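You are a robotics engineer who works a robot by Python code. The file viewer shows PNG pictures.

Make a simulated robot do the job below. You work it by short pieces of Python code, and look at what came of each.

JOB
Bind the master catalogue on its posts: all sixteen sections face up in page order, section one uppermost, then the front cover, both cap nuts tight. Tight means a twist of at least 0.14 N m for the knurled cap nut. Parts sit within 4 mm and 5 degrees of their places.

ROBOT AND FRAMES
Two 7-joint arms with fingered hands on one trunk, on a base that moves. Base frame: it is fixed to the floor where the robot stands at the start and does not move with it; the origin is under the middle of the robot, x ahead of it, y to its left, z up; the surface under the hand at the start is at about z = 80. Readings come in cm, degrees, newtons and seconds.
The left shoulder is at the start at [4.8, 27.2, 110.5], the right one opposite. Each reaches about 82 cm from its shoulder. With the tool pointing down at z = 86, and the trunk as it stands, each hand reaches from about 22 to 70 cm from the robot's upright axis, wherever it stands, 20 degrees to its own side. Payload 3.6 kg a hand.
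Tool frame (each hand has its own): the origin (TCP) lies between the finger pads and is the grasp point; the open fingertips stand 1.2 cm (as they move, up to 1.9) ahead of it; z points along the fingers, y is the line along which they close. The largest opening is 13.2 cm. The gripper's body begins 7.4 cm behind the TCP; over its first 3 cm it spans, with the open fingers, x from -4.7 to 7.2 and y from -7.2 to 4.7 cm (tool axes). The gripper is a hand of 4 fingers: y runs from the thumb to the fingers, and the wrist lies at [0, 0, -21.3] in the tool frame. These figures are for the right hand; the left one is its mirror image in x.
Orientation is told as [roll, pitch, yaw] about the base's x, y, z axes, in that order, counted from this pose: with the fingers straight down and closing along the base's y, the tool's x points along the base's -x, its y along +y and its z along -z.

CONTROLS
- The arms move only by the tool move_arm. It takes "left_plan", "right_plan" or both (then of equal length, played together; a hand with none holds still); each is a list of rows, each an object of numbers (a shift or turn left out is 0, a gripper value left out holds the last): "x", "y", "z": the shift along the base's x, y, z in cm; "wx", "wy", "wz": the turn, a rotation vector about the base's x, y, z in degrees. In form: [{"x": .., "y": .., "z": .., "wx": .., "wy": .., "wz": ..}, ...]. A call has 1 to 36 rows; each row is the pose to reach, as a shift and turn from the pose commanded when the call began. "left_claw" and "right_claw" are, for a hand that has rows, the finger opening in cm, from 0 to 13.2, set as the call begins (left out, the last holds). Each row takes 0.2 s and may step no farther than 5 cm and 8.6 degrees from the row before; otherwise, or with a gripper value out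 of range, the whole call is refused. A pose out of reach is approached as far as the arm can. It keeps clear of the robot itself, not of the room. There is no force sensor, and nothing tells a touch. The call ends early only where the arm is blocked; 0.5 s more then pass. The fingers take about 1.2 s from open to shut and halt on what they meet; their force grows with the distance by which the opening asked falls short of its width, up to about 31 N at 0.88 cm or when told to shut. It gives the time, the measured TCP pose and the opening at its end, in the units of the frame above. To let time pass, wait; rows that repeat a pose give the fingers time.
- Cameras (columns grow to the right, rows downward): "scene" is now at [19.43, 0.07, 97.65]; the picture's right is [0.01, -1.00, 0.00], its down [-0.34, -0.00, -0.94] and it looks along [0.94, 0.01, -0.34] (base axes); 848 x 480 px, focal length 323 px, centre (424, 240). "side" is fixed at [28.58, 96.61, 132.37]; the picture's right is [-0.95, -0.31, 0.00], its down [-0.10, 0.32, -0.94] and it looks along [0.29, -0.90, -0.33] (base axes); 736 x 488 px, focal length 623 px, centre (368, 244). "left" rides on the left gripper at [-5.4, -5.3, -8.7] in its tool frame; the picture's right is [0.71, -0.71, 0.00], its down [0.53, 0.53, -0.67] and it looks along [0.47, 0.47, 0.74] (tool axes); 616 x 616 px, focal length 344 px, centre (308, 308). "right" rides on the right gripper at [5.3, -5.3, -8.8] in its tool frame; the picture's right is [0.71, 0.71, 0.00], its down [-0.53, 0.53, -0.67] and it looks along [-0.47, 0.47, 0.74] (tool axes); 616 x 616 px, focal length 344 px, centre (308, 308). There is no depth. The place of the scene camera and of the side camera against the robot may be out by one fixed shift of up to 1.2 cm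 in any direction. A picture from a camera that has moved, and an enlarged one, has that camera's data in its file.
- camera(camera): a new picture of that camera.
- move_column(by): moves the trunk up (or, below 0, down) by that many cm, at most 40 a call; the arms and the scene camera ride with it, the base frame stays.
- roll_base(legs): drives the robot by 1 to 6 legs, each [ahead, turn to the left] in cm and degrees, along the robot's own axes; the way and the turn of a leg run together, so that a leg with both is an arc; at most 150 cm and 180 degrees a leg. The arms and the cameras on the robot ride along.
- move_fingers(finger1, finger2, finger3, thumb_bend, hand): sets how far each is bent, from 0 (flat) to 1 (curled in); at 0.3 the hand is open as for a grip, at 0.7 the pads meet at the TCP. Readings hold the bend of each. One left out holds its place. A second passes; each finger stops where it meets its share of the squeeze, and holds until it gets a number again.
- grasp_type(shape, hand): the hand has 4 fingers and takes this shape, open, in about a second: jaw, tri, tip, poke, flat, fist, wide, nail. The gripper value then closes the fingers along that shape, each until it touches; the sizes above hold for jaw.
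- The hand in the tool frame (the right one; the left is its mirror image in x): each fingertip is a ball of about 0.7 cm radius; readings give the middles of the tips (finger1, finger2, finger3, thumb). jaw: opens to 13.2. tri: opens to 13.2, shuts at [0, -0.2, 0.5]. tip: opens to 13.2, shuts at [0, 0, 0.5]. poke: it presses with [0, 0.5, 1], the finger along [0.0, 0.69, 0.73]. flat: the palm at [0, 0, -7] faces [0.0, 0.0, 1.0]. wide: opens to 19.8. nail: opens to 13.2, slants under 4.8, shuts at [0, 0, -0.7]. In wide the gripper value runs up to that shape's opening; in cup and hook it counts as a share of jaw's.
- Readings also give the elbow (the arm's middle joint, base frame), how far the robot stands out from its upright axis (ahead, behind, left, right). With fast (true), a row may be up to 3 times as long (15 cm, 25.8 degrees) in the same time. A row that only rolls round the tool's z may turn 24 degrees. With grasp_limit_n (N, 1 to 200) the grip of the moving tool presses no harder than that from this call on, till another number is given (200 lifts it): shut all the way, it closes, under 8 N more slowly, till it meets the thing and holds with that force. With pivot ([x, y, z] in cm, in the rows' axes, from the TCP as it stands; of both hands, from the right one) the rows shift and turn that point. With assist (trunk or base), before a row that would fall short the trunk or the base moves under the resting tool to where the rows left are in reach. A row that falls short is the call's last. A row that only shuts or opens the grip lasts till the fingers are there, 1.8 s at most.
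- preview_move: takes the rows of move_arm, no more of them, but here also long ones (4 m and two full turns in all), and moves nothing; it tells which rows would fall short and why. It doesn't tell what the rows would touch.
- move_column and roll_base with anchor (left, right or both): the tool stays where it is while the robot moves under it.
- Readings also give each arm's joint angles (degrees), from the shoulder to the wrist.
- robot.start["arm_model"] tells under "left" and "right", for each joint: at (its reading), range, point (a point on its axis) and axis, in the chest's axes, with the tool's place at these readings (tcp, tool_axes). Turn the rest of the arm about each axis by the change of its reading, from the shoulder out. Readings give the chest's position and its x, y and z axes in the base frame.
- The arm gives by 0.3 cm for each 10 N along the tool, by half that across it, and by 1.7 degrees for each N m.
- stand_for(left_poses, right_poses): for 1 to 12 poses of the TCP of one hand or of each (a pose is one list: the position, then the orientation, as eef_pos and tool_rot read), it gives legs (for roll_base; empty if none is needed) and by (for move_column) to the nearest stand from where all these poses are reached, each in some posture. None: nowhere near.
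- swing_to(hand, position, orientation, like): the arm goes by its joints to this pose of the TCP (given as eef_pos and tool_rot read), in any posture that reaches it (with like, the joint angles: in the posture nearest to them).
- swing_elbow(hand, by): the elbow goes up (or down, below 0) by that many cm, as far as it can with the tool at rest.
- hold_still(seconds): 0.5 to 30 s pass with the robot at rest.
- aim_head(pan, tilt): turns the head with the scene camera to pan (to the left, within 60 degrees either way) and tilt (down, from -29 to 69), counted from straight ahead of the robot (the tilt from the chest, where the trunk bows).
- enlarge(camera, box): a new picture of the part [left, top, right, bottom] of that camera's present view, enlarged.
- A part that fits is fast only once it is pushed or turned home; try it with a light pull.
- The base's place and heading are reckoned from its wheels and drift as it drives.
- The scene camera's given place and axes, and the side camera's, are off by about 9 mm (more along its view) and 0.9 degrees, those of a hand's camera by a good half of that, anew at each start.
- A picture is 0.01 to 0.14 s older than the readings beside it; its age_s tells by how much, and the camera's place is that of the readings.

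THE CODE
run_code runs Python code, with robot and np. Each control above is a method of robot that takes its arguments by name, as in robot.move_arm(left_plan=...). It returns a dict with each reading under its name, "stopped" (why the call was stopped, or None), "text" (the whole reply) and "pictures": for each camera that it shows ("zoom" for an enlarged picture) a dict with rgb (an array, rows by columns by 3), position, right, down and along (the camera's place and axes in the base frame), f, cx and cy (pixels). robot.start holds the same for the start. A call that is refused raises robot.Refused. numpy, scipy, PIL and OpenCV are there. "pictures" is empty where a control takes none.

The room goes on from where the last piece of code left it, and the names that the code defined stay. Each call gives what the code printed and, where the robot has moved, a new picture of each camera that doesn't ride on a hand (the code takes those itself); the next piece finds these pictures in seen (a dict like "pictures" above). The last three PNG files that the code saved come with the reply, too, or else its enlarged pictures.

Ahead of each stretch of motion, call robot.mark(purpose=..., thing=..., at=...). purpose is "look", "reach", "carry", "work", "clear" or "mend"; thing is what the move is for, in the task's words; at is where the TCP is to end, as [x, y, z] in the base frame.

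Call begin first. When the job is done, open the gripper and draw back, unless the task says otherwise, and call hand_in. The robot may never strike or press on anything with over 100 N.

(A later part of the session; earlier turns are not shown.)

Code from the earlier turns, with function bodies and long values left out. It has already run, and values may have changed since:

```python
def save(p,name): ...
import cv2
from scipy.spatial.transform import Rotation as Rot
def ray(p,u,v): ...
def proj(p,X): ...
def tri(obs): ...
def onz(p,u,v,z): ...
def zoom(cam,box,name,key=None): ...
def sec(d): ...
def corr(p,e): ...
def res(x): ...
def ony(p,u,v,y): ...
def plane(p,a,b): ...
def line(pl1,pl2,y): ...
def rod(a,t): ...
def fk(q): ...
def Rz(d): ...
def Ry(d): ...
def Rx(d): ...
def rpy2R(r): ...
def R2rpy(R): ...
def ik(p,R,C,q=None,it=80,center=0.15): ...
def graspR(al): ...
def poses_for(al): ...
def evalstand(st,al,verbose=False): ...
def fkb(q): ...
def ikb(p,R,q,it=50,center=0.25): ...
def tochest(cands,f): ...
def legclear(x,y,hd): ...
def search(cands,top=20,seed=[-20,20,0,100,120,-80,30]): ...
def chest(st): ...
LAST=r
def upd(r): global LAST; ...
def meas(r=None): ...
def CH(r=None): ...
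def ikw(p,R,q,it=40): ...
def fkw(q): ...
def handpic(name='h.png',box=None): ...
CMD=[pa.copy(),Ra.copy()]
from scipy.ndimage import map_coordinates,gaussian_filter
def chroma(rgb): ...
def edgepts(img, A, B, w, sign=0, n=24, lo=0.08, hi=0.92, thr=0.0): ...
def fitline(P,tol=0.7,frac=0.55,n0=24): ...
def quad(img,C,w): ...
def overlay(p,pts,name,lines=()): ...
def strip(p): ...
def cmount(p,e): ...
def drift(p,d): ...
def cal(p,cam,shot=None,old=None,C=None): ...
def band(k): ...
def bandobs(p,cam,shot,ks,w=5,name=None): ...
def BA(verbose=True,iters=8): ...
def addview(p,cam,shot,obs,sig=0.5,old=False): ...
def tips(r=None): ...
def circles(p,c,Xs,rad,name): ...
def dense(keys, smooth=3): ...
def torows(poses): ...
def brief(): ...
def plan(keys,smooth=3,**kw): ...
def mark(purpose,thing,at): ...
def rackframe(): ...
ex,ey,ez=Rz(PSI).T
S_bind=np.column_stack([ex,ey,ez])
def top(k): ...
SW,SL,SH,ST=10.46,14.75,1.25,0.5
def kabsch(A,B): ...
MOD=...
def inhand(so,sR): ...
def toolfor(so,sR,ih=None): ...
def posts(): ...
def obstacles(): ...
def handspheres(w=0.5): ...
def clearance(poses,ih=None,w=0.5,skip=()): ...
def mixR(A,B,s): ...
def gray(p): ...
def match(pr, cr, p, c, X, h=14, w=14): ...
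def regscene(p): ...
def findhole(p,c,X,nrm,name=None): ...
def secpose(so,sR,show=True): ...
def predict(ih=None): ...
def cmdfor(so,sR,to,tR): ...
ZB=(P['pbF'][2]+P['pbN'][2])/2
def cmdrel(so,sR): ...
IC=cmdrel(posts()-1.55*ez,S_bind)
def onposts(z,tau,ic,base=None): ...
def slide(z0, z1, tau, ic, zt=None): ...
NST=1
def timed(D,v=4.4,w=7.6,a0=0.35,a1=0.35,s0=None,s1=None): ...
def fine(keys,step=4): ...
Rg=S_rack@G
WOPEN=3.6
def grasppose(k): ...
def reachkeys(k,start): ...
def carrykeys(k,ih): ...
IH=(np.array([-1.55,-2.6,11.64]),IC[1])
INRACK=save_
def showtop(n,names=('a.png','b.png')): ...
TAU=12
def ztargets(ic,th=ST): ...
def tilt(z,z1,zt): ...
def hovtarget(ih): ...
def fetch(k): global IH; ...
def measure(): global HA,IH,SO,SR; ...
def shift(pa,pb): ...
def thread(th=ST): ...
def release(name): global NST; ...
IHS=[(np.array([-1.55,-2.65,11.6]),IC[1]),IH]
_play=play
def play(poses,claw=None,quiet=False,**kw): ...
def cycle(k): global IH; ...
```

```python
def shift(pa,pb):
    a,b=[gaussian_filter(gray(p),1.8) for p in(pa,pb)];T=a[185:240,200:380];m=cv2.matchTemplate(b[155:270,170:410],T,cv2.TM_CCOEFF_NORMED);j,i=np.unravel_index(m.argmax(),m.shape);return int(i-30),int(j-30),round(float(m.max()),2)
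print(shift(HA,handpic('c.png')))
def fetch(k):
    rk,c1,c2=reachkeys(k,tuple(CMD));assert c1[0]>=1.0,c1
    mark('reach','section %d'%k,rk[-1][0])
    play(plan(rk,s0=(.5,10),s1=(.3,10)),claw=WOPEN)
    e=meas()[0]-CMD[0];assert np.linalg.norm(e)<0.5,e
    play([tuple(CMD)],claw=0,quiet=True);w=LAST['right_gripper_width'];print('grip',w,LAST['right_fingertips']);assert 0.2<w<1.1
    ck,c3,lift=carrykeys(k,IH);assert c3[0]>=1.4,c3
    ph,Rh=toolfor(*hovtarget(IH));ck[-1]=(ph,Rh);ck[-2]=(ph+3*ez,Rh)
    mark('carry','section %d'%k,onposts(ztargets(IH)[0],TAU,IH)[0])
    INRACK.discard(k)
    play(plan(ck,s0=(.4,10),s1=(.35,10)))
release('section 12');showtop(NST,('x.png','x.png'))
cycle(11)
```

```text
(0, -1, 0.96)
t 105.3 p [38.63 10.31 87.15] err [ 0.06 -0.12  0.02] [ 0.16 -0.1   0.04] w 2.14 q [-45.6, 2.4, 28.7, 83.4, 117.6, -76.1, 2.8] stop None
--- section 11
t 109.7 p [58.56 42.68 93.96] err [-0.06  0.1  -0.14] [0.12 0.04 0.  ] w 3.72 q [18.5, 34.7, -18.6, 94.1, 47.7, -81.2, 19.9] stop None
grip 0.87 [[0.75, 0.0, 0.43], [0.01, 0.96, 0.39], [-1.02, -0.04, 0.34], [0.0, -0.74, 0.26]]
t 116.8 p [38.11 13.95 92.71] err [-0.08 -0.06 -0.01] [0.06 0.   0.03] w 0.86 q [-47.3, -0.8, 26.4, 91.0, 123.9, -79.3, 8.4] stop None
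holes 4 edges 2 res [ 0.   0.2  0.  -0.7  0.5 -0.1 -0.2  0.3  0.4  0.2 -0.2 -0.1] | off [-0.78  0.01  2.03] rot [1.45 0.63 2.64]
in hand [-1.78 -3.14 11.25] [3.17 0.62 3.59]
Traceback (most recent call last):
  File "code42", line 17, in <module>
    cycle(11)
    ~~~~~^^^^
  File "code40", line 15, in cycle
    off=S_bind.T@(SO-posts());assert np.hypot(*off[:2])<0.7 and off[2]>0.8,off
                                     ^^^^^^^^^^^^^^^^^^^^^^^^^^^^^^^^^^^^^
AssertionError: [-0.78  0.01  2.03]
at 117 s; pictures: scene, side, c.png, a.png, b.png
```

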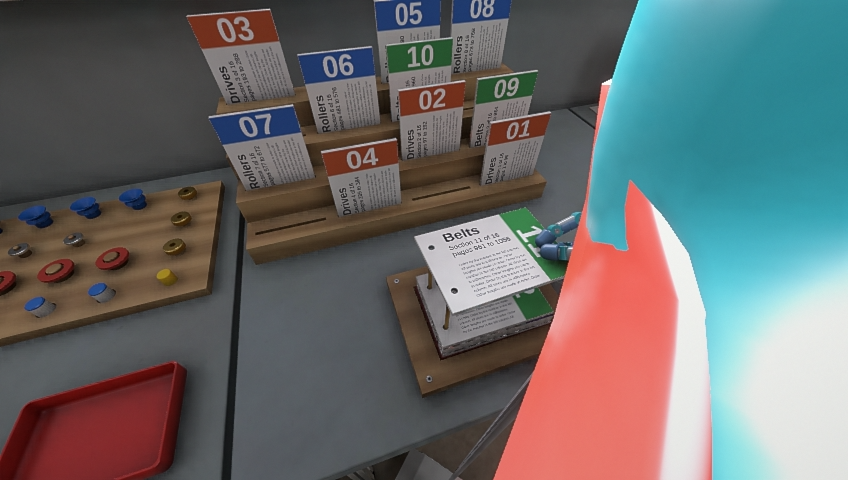

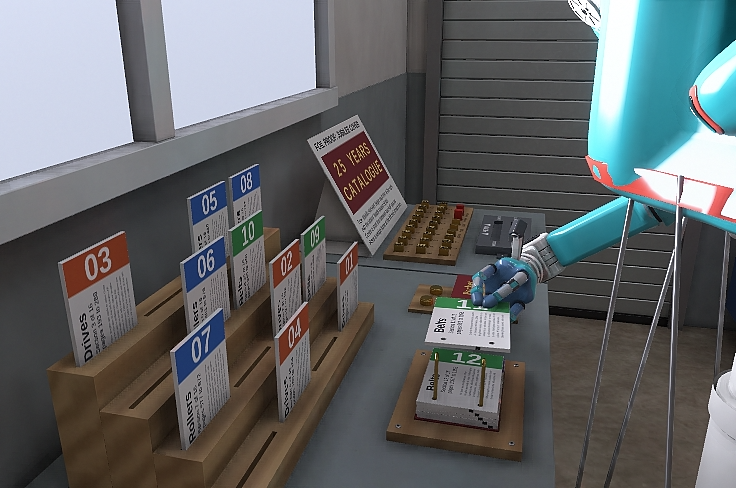

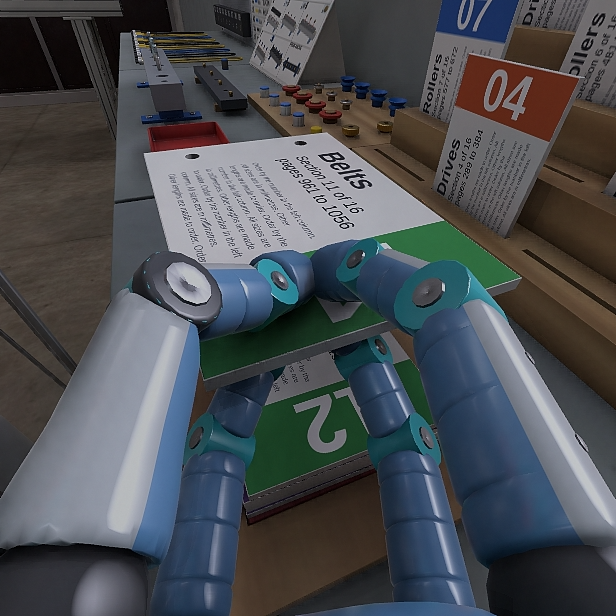

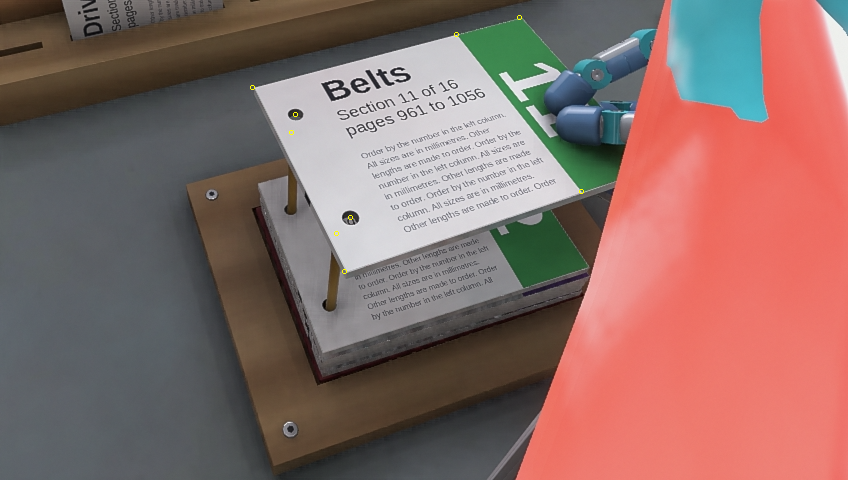

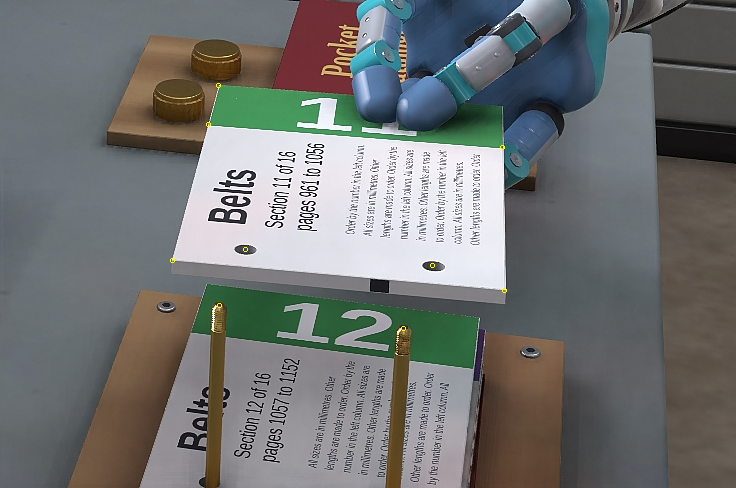

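```python
def settle():
    off=S_bind.T@(SO-posts());assert np.hypot(*off[:2])<2 and off[2]>0.5,off
    if np.hypot(*off[:2])>0.5:
        ic=cmdrel(SO,SR);z1,zt=ztargets(ic);z=posts()[2]+1.15
        play(plan([onposts(z,tilt(z,z1,zt),ic)],v=1.2));measure()
        off=S_bind.T@(SO-posts());assert np.hypot(*off[:2])<0.4,off
def cycle(k):
    global IH
    print('--- section',k)
    IH=(np.mean([i[0] for i in IHS],0),Rot.from_matrix([i[1] for i in IHS]).mean().as_matrix())
    fetch(k);measure();IHS.append(IH)
    settle();thread();release('section %d'%k);showtop(NST)
settle();thread();release('section 11');showtop(NST)
```

```text
t 117.7 p [38.44 14.11 92.05] err [ 0.01  0.05 -0.08] [-0.04  0.23 -0.09] w 0.86 q [-47.4, -2.4, 26.8, 91.2, 123.3, -77.1, 7.3] stop None
holes 4 edges 2 res [-0.   0.3  0.1 -0.4  0.5 -0.1 -0.4  0.1  0.3  0.1 -0.2 -0. ] | off [ 0.1  -0.01  1.11] rot [ 0.    0.29 -0.06]
in hand [-1.73 -3.17 11.14] [3.26 0.68 3.65]
t 120.2 p [38.33 14.27 87.65] err [0.   0.02 0.01] [-0.    0.14 -0.06] w 0.85 q [-47.0, -2.7, 25.7, 90.8, 114.1, -69.3, 4.0] stop None
z1 1.02 shift in hand (1, 1, 0.96)
t 122.9 p [38.53 10.41 87.6 ] err [-0.08 -0.05 -0.04] [ 0.05  0.04 -0.09] w 2.0 q [-47.2, 0.5, 28.7, 86.4, 117.5, -73.6, 2.5] stop None
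at 123 s; pictures: scene, side, c.png, a.png, b.png
```

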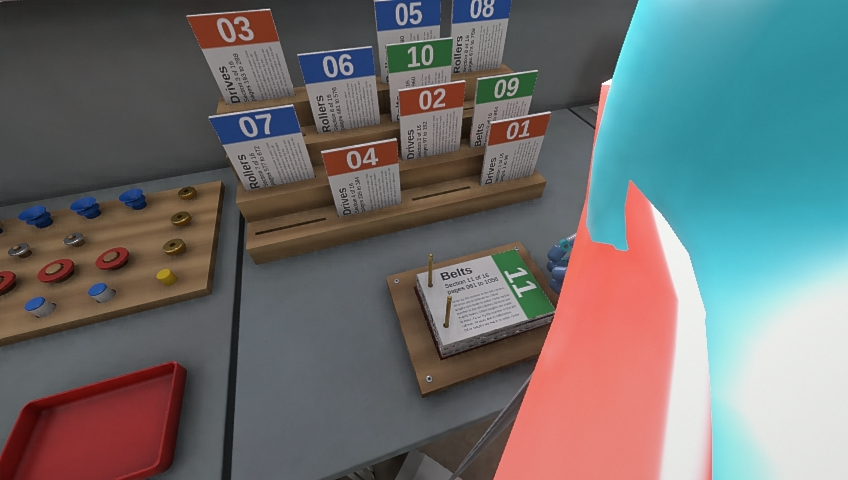

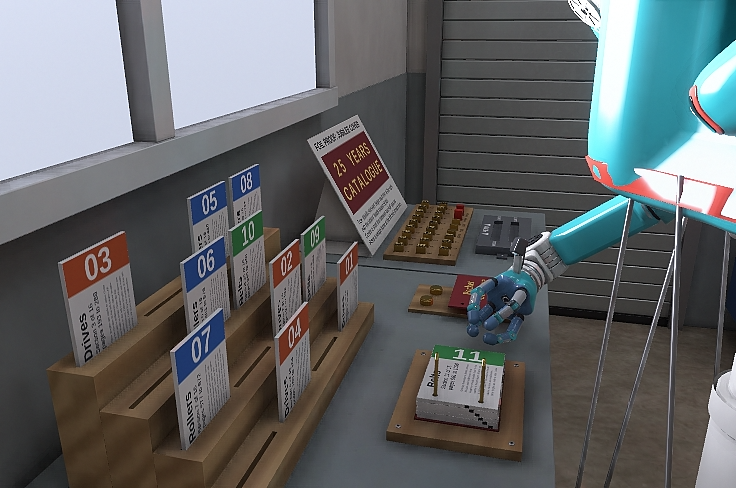

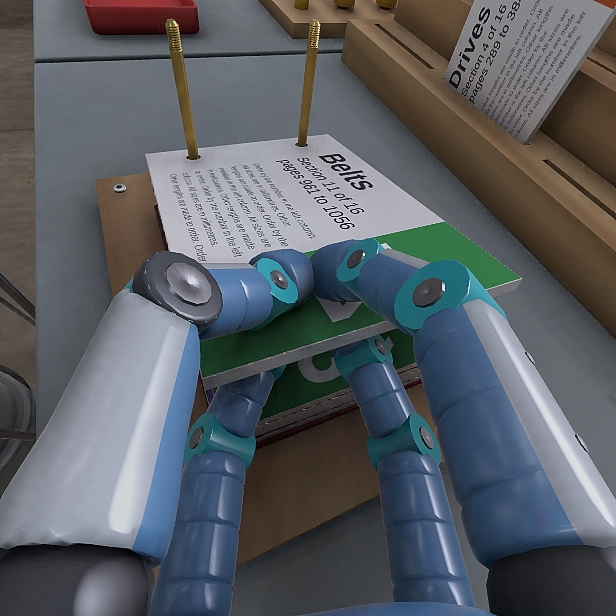

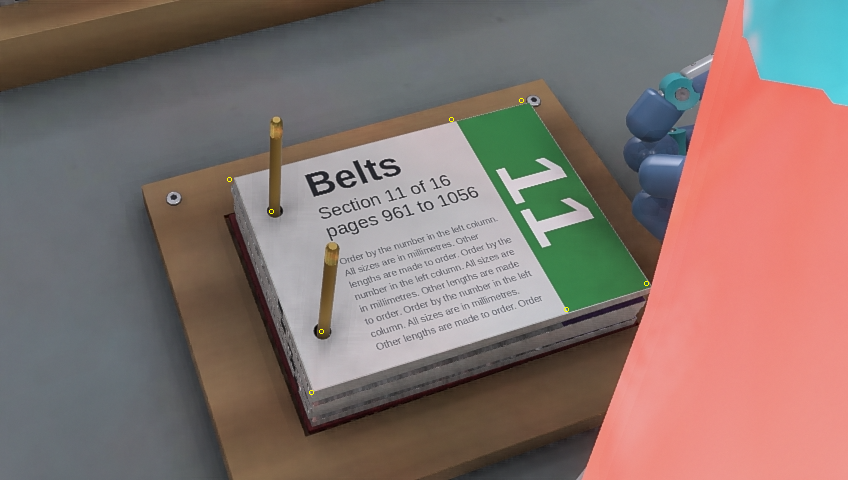

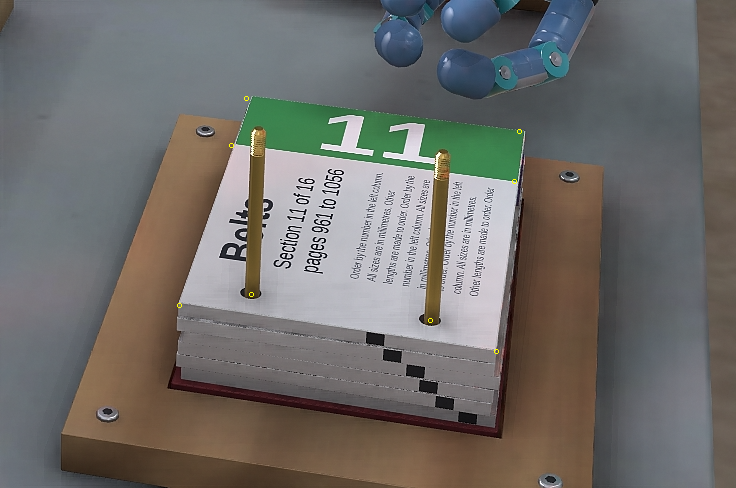

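```python
cycle(10);showtop(NST,('x.png','x.png'));cycle(9)
```

```text
--- section 10
t 127.4 p [ 72.16  18.34 102.57] err [0.03 0.07 0.06] [-0.36 -0.09 -0.03] w 3.63 q [1.3, 64.3, 4.3, 86.7, 79.6, -81.7, -8.6] stop None
grip 0.72 [[0.96, -0.01, 0.41], [0.02, 0.81, 0.5], [-0.83, 0.04, 0.45], [0.01, -0.94, 0.49]]
t 134.2 p [38.13 14.09 92.69] err [-0.09  0.08 -0.02] [-0.12  0.07 -0.27] w 0.73 q [-45.6, -5.1, 31.8, 92.0, 119.2, -82.6, 11.1] stop None
holes 4 edges 2 res [ 0.   0.3  0.1 -0.5  0.5  0.  -0.4  0.1  0.4  0.1 -0.3  0.1] | off [-0.04 -0.01  1.9 ] rot [ 0.19 -0.4  -0.32]
in hand [-1.4  -2.74 11.32] [ 2.38 -0.33  1.44]
t 136.5 p [38.25 14.15 88.15] err [-0.06 -0.03  0.05] [-0.14 -0.02 -0.08] w 0.7 q [-45.2, -4.8, 30.4, 91.6, 109.4, -74.8, 8.4] stop None
z1 1.12 shift in hand (0, 0, 0.99)
t 139.2 p [38.6  10.24 88.24] err [ 0.   -0.15  0.14] [-0.01 -0.03  0.07] w 2.03 q [-45.4, -1.2, 33.4, 87.1, 113.0, -78.8, 6.9] stop None
--- section 9
t 143.8 p [67.35  5.33 98.34] err [0.06 0.11 0.05] [-0.03  0.16  0.25] w 3.56 q [-21.2, 55.8, 25.0, 89.0, 78.1, -83.8, -25.2] stop None
grip 0.75 [[0.86, -0.03, 0.43], [-0.03, 0.84, 0.45], [-0.91, -0.04, 0.51], [-0.03, -0.78, 0.37]]
t 150.8 p [38.16 14.12 92.57] err [-0.06  0.09 -0.11] [-0.23 -0.07  0.07] w 0.75 q [-45.0, -5.5, 32.6, 91.6, 118.3, -83.3, 11.1] stop None
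holes 4 edges 2 res [-0.   0.1  0.1 -0.5  0.5 -0.  -0.3  0.2  0.3  0.1 -0.1 -0.1] | off [-0.1  -0.1   1.73] rot [-0.05 -0.15  0.02]
in hand [-1.4  -2.7  11.19] [ 2.31 -0.03  1.43]
t 153.1 p [38.3  14.37 88.63] err [0.   0.06 0.02] [-0.09 -0.31  0.11] w 0.74 q [-45.1, -5.7, 31.2, 92.5, 108.9, -75.5, 8.8] stop None
z1 1.07 shift in hand (1, 0, 0.97)
t 156.1 p [38.69 10.44 88.5 ] err [ 0.11 -0.09 -0.11] [-0.03 -0.32  0.19] w 1.98 q [-45.2, -2.1, 34.1, 87.8, 112.4, -79.3, 7.2] stop None
at 156 s; pictures: scene, side, c.png, a.png, b.png
```

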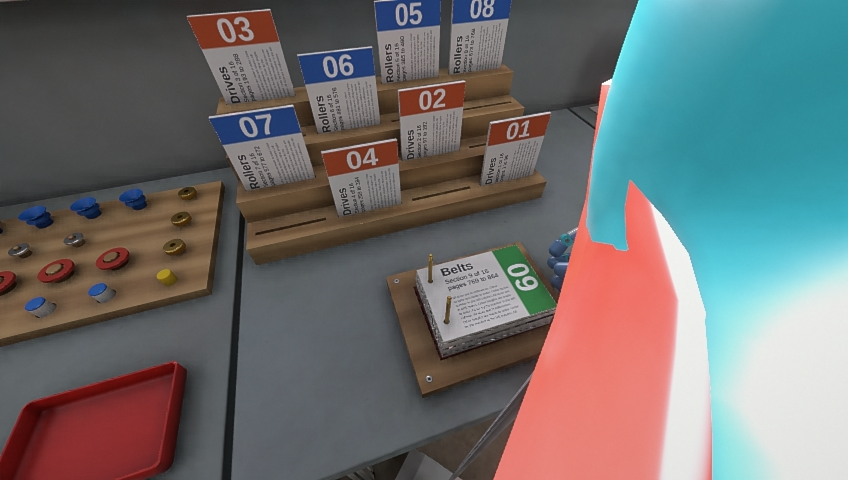

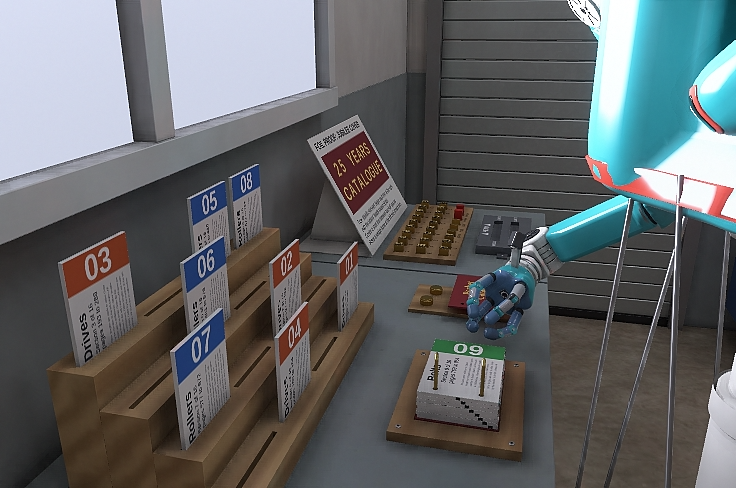

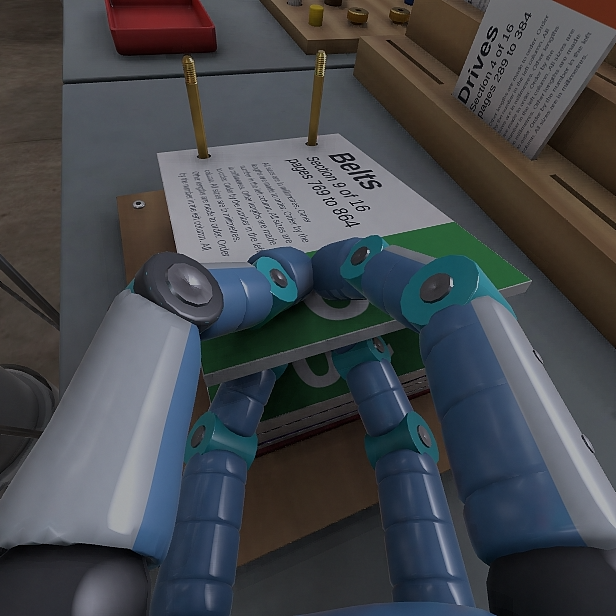

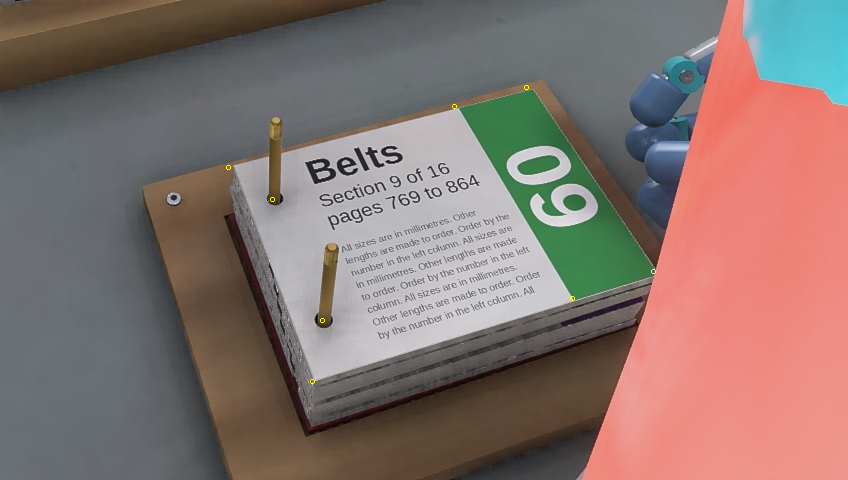

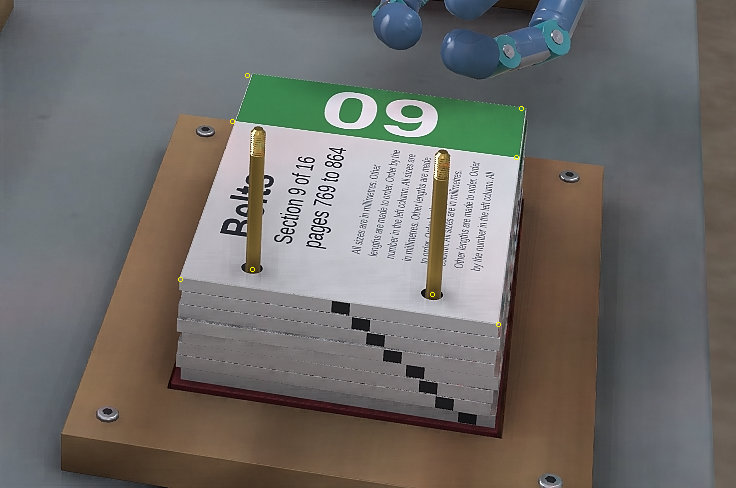

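```python
cycle(8);cycle(7)
```

```text
--- section 8
t 160.3 p [ 78.81   6.06 106.73] err [-0.01  0.   -0.  ] [-0.08 -0.05 -0.27] w 3.61 q [4.3, 70.2, 13.1, 60.6, 84.0, -90.6, -33.1] stop None
grip 0.35 [[0.8, -0.02, 0.46], [-0.01, 0.97, 0.48], [-1.01, -0.07, 0.51], [-0.01, -0.77, 0.56]]
t 166.6 p [38.11 14.16 92.62] err [-0.12  0.1  -0.04] [0.12 0.04 0.25] w 0.34 q [-44.9, -5.7, 32.8, 91.5, 118.2, -83.6, 11.3] stop None
holes 4 edges 2 res [ 0.   0.2 -0.  -0.4  0.4  0.  -0.3  0.1  0.3 -0.  -0.3  0.2] | off [0.2  0.1  1.64] rot [-0.25 -0.05 -0.69]
in hand [-1.32 -2.35 11.48] [ 1.77 -0.01  0.53]
t 168.9 p [38.   14.07 89.04] err [-0.16 -0.05 -0.08] [0.09 0.1  0.06] w 0.38 q [-45.5, -5.6, 31.5, 93.2, 108.9, -76.4, 9.6] stop None
z1 1.02 shift in hand (0, -1, 0.96)
t 172.0 p [38.31 10.32 89.1 ] err [-0.14 -0.01 -0.02] [0.16 0.1  0.03] w 2.05 q [-45.8, -2.0, 34.4, 88.7, 112.5, -80.2, 8.1] stop None
--- section 7
t 176.5 p [64.39 43.01 98.32] err [-0.03 -0.01 -0.01] [-0.17  0.15  0.08] w 3.62 q [26.0, 37.1, -14.3, 86.3, 52.5, -85.5, 14.4] stop None
grip 0.84 [[0.89, 0.01, 0.5], [-0.01, 0.66, 0.51], [-0.81, -0.03, 0.51], [-0.05, -0.85, 0.38]]
t 183.1 p [38.14 14.08 92.68] err [-0.07  0.03  0.02] [-0.09 -0.03  0.09] w 0.87 q [-44.9, -5.8, 33.0, 91.8, 118.0, -83.8, 11.6] stop None
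holes 4 edges 2 res [-0.   0.2 -0.  -0.5  0.7  0.  -0.5  0.1  0.3  0.1 -0.2  0.1] | off [-0.54  0.1   1.94] rot [0.83 0.04 1.83]
in hand [-1.66 -3.07 11.27] [3.02 0.08 3.09]
t 184.0 p [38.37 13.95 91.96] err [-0.01 -0.04 -0.08] [0.07 0.26 0.2 ] w 0.87 q [-44.7, -6.5, 33.3, 91.1, 117.7, -82.6, 10.9] stop None
holes 4 edges 2 res [-0.   0.2  0.  -0.3  0.5 -0.1 -0.4  0.1  0.3  0.  -0.1 -0. ] | off [ 0.03 -0.02  1.15] rot [0.2  0.3  0.01]
in hand [-1.62 -3.14 11.31] [3.04 0.12 3.  ]
t 186.1 p [38.27 14.14 89.47] err [-0.06 -0.05 -0.15] [0.21 0.11 0.02] w 0.87 q [-47.2, -7.0, 30.9, 96.2, 109.0, -73.7, 9.7] stop None
z1 1.07 shift in hand (0, 0, 0.99)
t 188.8 p [38.54 10.5  89.66] err [-0.07  0.1   0.04] [-0.1   0.33 -0.06] w 1.94 q [-47.4, -3.4, 34.0, 92.0, 112.3, -77.0, 8.5] stop None
at 189 s; pictures: scene, side, c.png, a.png, b.png
```

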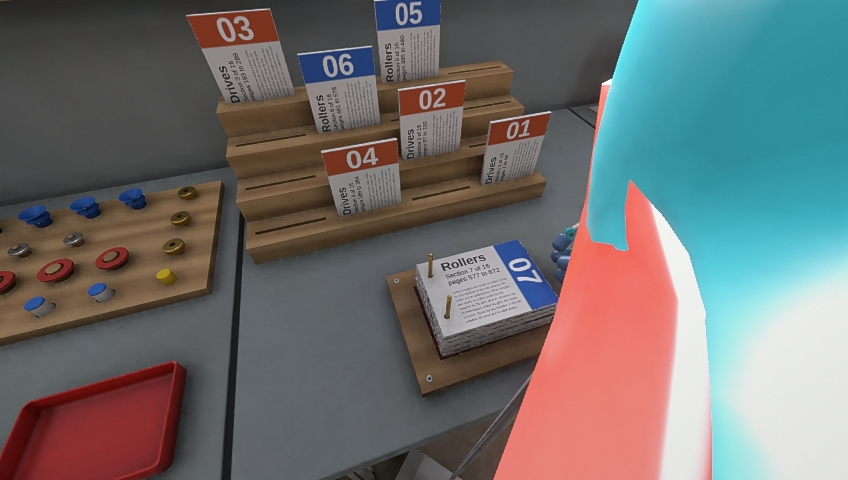

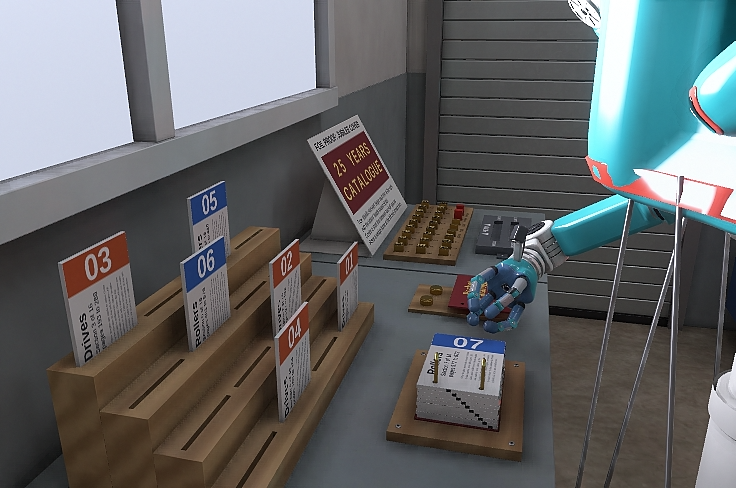

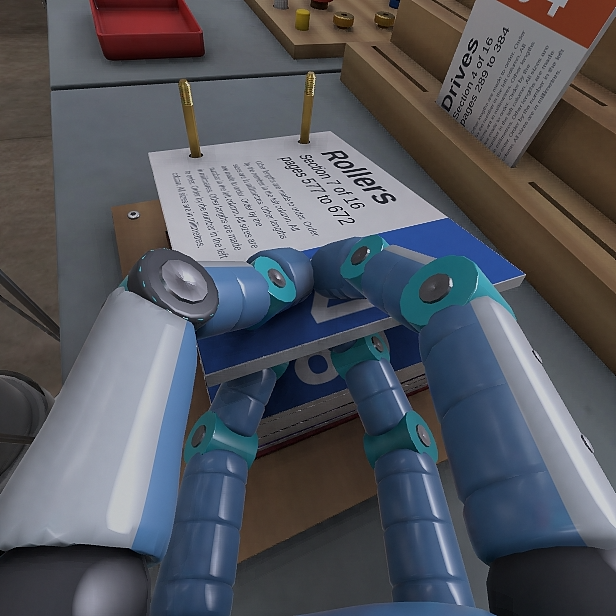

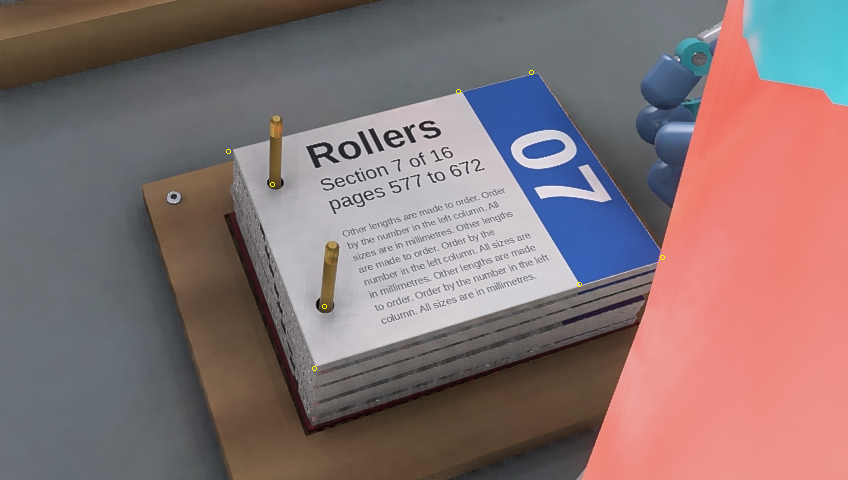

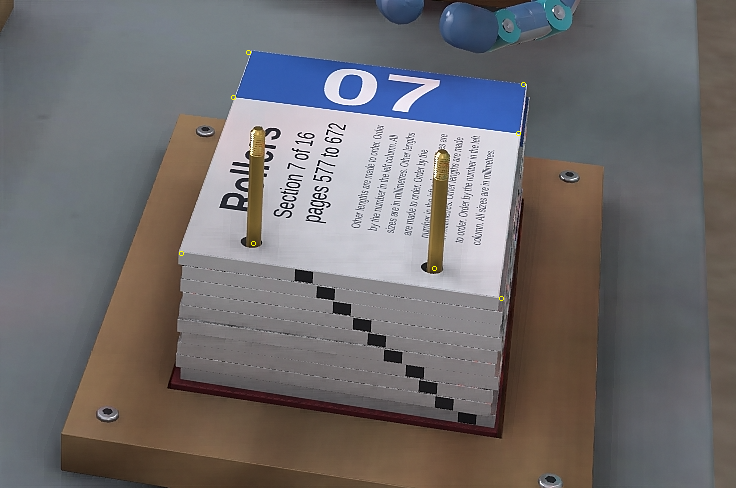

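```python
SB=[380,180,590,400];DB=[400,255,560,400]
def showtop(n,names=('a.png','b.png')):
    o=np.r_[posts()[:2],ZB+ST*(n-.5)];X=o+np.array(list(MOD.values())+[[-SW/2,SH-SL,.25]])@S_bind.T
    p=zoom('scene',[395,205,575,385],names[0]);overlay(p,proj(regscene(p),X),names[0])
    p=zoom('side',[395,300,535,445],names[1]);overlay(p,proj(cal(p,'d'),X),names[1])
cycle(6);cycle(5)
```

```text
--- section 6
t 193.1 p [ 71.07  30.83 102.54] err [-0.11 -0.04  0.03] [-0.19  0.28  0.3 ] w 3.65 q [19.0, 53.5, -5.8, 85.7, 68.1, -86.3, 2.9] stop None
grip 0.81 [[0.9, 0.01, 0.47], [0.0, 0.75, 0.49], [-0.92, -0.05, 0.48], [0.0, -0.91, 0.34]]
t 200.0 p [38.02 14.2  92.74] err [-0.2   0.15  0.09] [ 0.06 -0.13  0.26] w 0.82 q [-44.6, -6.5, 33.9, 91.9, 117.3, -84.3, 11.8] stop None
holes 4 edges 2 res [-0.   0.1  0.  -0.4  0.5  0.  -0.3  0.1  0.2  0.  -0.2  0.1] | off [-0.31  0.1   1.94] rot [ 0.71 -0.01  1.04]
in hand [-1.45 -2.77 11.27] [2.86 0.17 2.34]
t 202.3 p [38.31 14.15 90.2 ] err [0.01 0.01 0.09] [-0.14  0.14  0.07] w 0.8 q [-47.8, -6.7, 30.9, 97.8, 108.5, -73.8, 11.5] stop None
z1 1.12 shift in hand (0, 0, 0.99)
t 204.8 p [38.51 10.28 90.09] err [-0.08 -0.07 -0.02] [-0.07  0.14  0.05] w 2.03 q [-47.9, -3.1, 34.1, 93.1, 112.4, -77.6, 9.8] stop None
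--- section 5
t 209.3 p [ 78.    18.73 106.8 ] err [0.07 0.01 0.09] [-0.02  0.02  0.03] w 3.53 q [15.8, 65.0, 2.5, 71.1, 79.1, -89.2, -16.0] stop None
grip 0.79 [[0.94, -0.03, 0.48], [-0.01, 0.91, 0.46], [-0.87, -0.04, 0.47], [-0.02, -1.02, 0.41]]
t 215.7 p [38.   14.09 92.65] err [-0.21  0.03  0.  ] [ 0.03 -0.19  0.26] w 0.79 q [-44.5, -6.8, 34.1, 92.1, 117.0, -84.3, 12.0] stop None
holes 4 edges 2 res [-0.  -0.1 -0.  -0.6  0.6  0.1 -0.2  0.3  0.1 -0.1 -0.1  0.1] | off [-0.04  0.11  1.83] rot [ 0.18 -0.05  0.02]
in hand [-1.29 -2.61 11.49] [2.43 0.21 1.39]
t 217.7 p [38.23 14.12 90.66] err [-0.01  0.    0.05] [-0.11  0.16 -0.22] w 0.78 q [-47.1, -7.8, 32.8, 98.3, 107.2, -76.2, 12.9] stop None
z1 1.12 shift in hand (0, 0, 0.98)
t 220.2 p [38.43 10.26 90.55] err [-0.09 -0.07 -0.06] [ 0.02  0.15 -0.07] w 2.06 q [-47.3, -4.0, 35.9, 93.7, 111.1, -79.8, 11.2] stop None
at 220 s; pictures: scene, side, c.png, a.png, b.png
```

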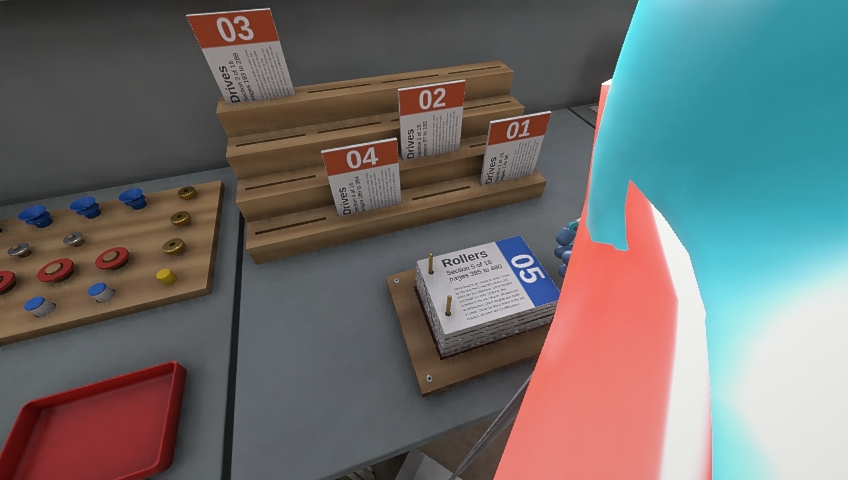

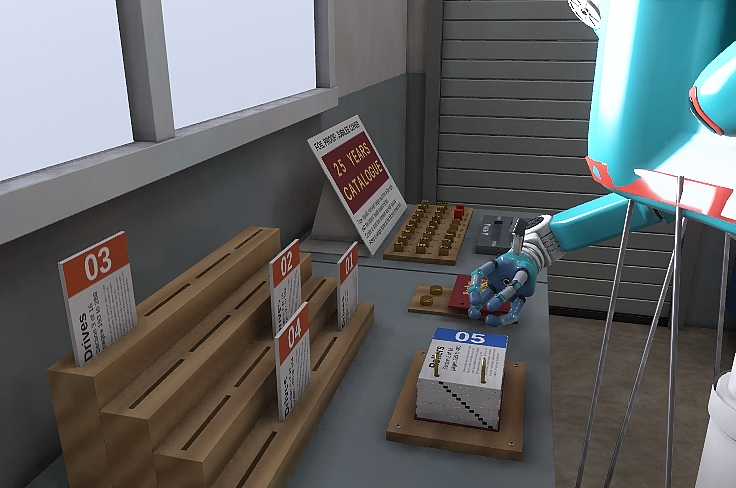

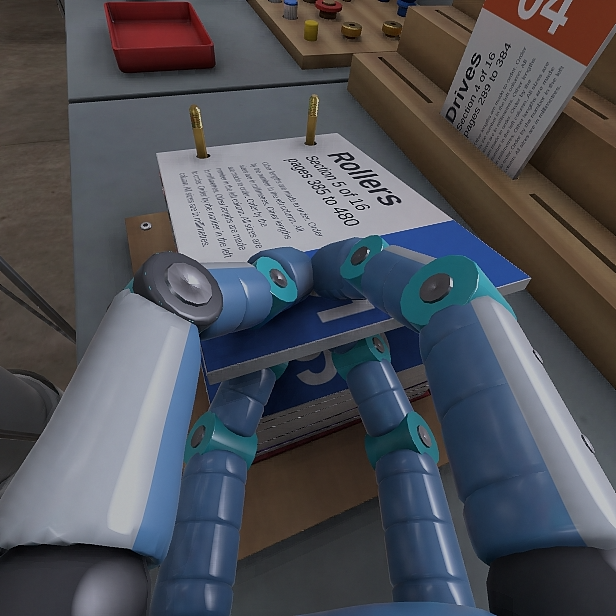

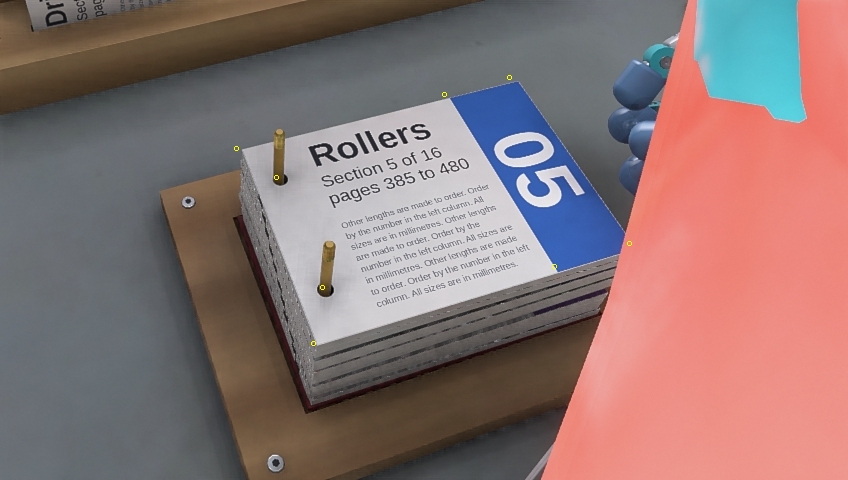

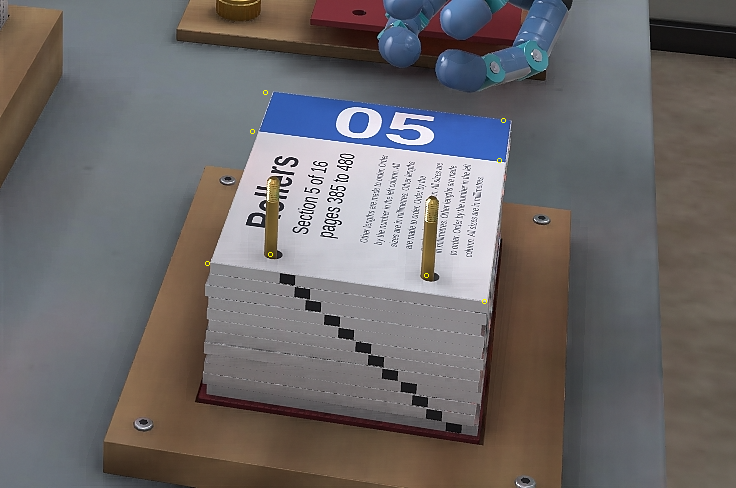

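```python
TAU=13
cycle(4);cycle(3)
```

```text
--- section 4
t 224.7 p [59.6  30.07 94.15] err [ 0.04 -0.    0.  ] [0.03 0.24 0.15] w 3.71 q [0.3, 40.2, -2.8, 104.8, 52.8, -83.7, 8.8] stop None
grip 0.81 [[1.02, -0.07, 0.51], [-0.01, 0.81, 0.6], [-0.93, 0.04, 0.58], [0.03, -1.05, 0.5]]
t 231.3 p [38.13 14.09 92.73] err [-0.06  0.04  0.09] [-0.34 -0.28  0.08] w 0.82 q [-44.6, -6.6, 34.0, 92.2, 117.0, -84.0, 11.9] stop None
holes 4 edges 2 res [-0.   0.1 -0.  -0.5  0.4  0.  -0.2  0.2  0.1 -0.  -0.1  0.1] | off [-0.59  0.14  1.83] rot [0.32 0.21 2.13]
in hand [-1.77 -3.09 11.26] [2.97 0.5  3.66]
t 232.2 p [38.3  13.93 91.98] err [-0.05 -0.04 -0.05] [-0.12  0.19  0.07] w 0.82 q [-44.4, -7.8, 34.4, 91.1, 117.1, -83.1, 10.8] stop None
holes 4 edges 2 res [-0.   0.1  0.  -0.4  0.5  0.  -0.3  0.1  0.1 -0.  -0.1  0.1] | off [-0.   -0.04  1.13] rot [ 0.12  0.32 -0.13]
in hand [-1.74 -3.16 11.29] [2.82 0.38 3.54]
t 234.1 p [38.32 14.12 91.3 ] err [-0.05 -0.1   0.14] [-0.02  0.11  0.04] w 0.81 q [-49.8, -6.7, 29.4, 100.7, 109.3, -71.5, 11.7] stop None
z1 0.92 shift in hand (0, 0, 0.99)
t 236.8 p [38.59 10.33 91.14] err [-0.06 -0.1  -0.02] [0.05 0.1  0.12] w 2.07 q [-49.9, -3.2, 32.7, 96.2, 113.3, -75.3, 10.1] stop None
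--- section 3
t 241.2 p [ 76.    43.94 106.51] err [-0.04  0.05 -0.2 ] [-0.24  0.07 -0.12] w 3.65 q [47.5, 43.9, -18.7, 57.7, 63.5, -85.9, 0.8] stop None
grip 0.73 [[1.03, 0.0, 0.44], [-0.05, 0.77, 0.46], [-0.85, -0.06, 0.42], [-0.06, -0.88, 0.51]]
t 247.6 p [38.26 13.96 92.76] err [ 0.06 -0.09  0.12] [ 0.08  0.07 -0.16] w 0.78 q [-46.0, -4.4, 30.7, 91.7, 120.1, -81.6, 10.5] stop None
holes 4 edges 2 res [-0.1  0.1  0.  -0.5  0.6  0.  -0.3  0.2  0.2  0.1 -0.2  0. ] | off [-0.13 -0.08  1.83] rot [ 0.31 -0.1  -0.16]
in hand [-1.67 -2.83 11.29] [ 2.57 -0.05  1.77]
t 249.5 p [38.23 14.37 91.53] err [-0.11  0.03 -0.07] [ 0.03  0.07 -0.05] w 0.77 q [-50.0, -5.4, 28.7, 101.6, 108.9, -71.9, 13.6] stop None
z1 0.92 shift in hand (1, 0, 0.98)
t 252.3 p [38.46 10.47 91.66] err [-0.17 -0.08  0.06] [ 0.09  0.07 -0.08] w 2.01 q [-50.2, -1.9, 32.1, 97.1, 113.0, -75.8, 11.9] stop None
at 252 s; pictures: scene, side, c.png, a.png, b.png
```

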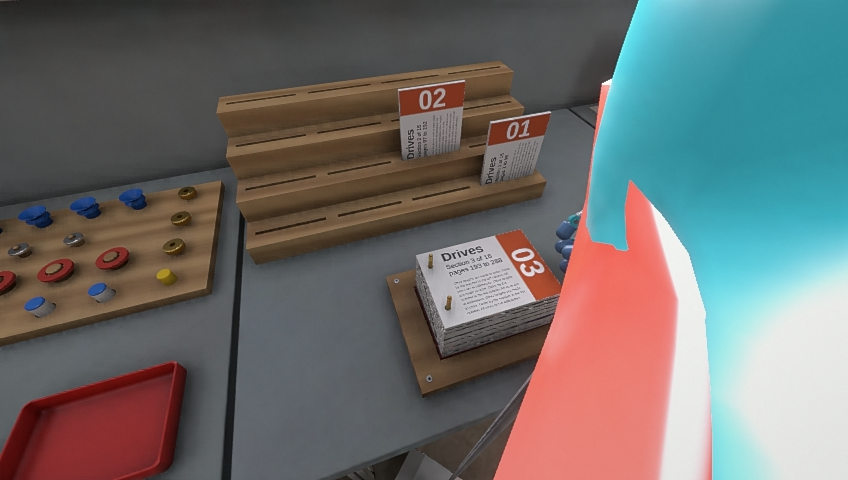

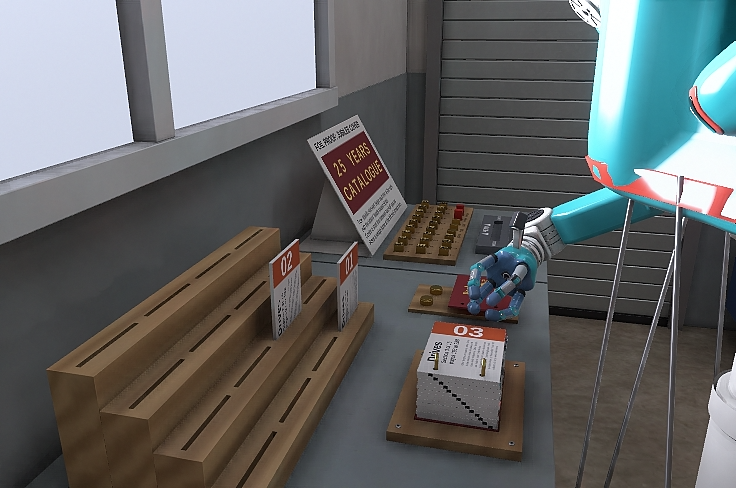

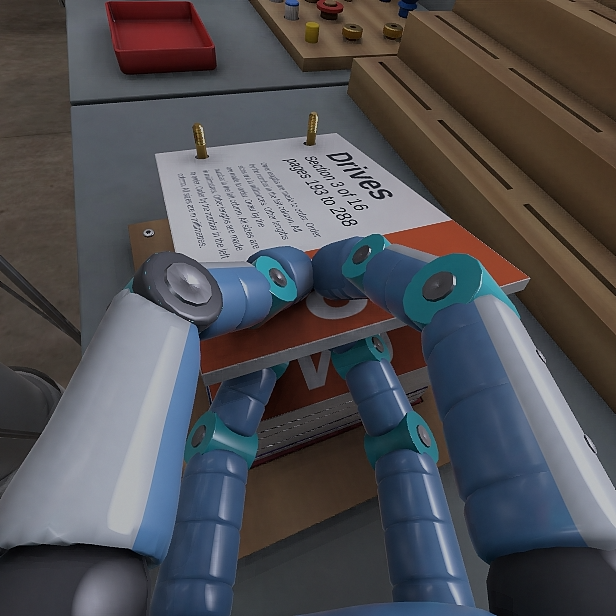

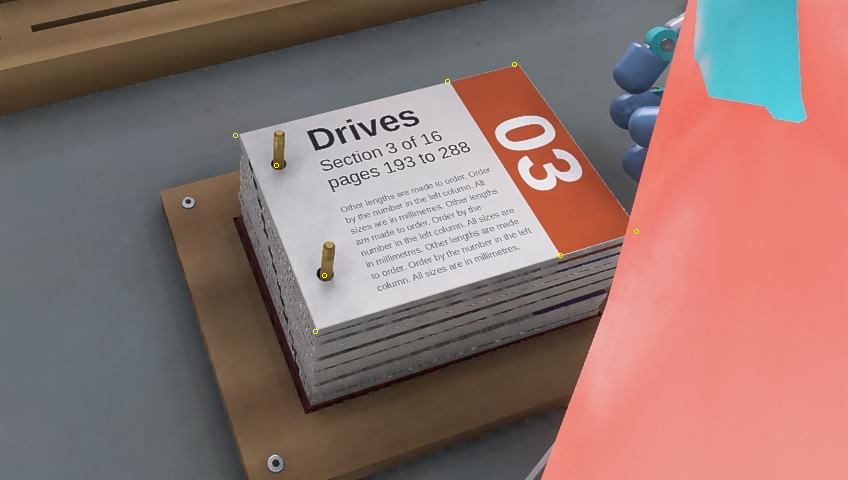

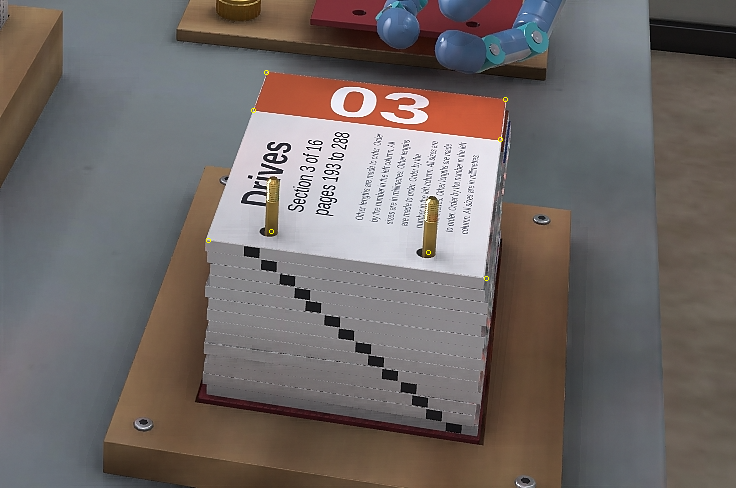

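```python
TAU=13.5
cycle(2);cycle(1)
```

```text
--- section 2
t 256.8 p [66.2  17.91 98.36] err [-0.11  0.08  0.04] [-0.01 -0.12  0.  ] w 3.57 q [-8.9, 54.9, 10.4, 98.1, 71.2, -81.8, -5.9] stop None
grip 0.35 [[0.86, -0.02, 0.64], [0.05, 1.18, 0.58], [-1.14, 0.07, 0.47], [0.04, -0.86, 0.61]]
t 263.4 p [38.02 14.09 92.53] err [-0.2   0.04 -0.12] [ 0.01 -0.02  0.07] w 0.32 q [-46.4, -4.1, 30.0, 91.9, 120.4, -81.2, 10.0] stop None
holes 4 edges 2 res [-0.  -0.  -0.  -0.5  0.5  0.1 -0.2  0.2  0.1 -0.1 -0.1  0.1] | off [-0.06  0.14  1.54] rot [-0.31 -0.29 -0.74]
in hand [-1.49 -2.59 11.49] [ 2.05 -0.16  0.96]
t 264.8 p [38.34 14.21 92.22] err [-0.08  0.03  0.05] [0.08 0.23 0.18] w 0.32 q [-50.7, -4.1, 28.2, 102.6, 109.6, -71.7, 14.8] stop None
z1 0.67 shift in hand (1, 0, 0.98)
t 267.6 p [38.66 10.28 92.25] err [-0.04 -0.11  0.08] [0.15 0.13 0.05] w 2.07 q [-51.0, -0.9, 31.6, 98.1, 113.8, -75.6, 12.9] stop None
--- section 1
t 271.8 p [61.38  4.87 94.17] err [-0.05  0.05  0.03] [-0.03  0.16 -0.15] w 3.64 q [-29.9, 48.8, 24.6, 98.0, 74.1, -78.5, -24.3] stop None
grip 0.64 [[0.87, -0.02, 0.51], [0.06, 0.76, 0.47], [-0.88, 0.03, 0.53], [0.02, -0.92, 0.41]]
t 278.3 p [38.06 14.08 92.61] err [-0.16  0.04 -0.04] [0.08 0.04 0.18] w 0.7 q [-46.8, -3.0, 28.6, 91.7, 121.6, -80.1, 9.4] stop None
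holes 4 edges 2 res [-0.   0.2  0.  -0.4  0.5  0.  -0.3  0.1  0.3  0.  -0.2  0.1] | off [0.16 0.16 1.77] rot [ 0.04 -0.04 -1.27]
in hand [-1.26 -2.56 11.59] [2.29 0.03 0.26]
t 280.0 p [38.25 14.1  92.59] err [-0.07  0.02  0.03] [0.13 0.25 0.05] w 0.69 q [-51.8, -2.7, 26.8, 103.6, 110.5, -70.4, 14.9] stop None
z1 0.72 shift in hand (0, 0, 0.98)
t 282.9 p [38.51 10.35 92.54] err [-0.1   0.06 -0.02] [0.19 0.25 0.13] w 2.13 q [-52.0, 0.4, 30.2, 98.9, 114.7, -74.4, 12.8] stop None
at 283 s; pictures: scene, side, c.png, a.png, b.png
```

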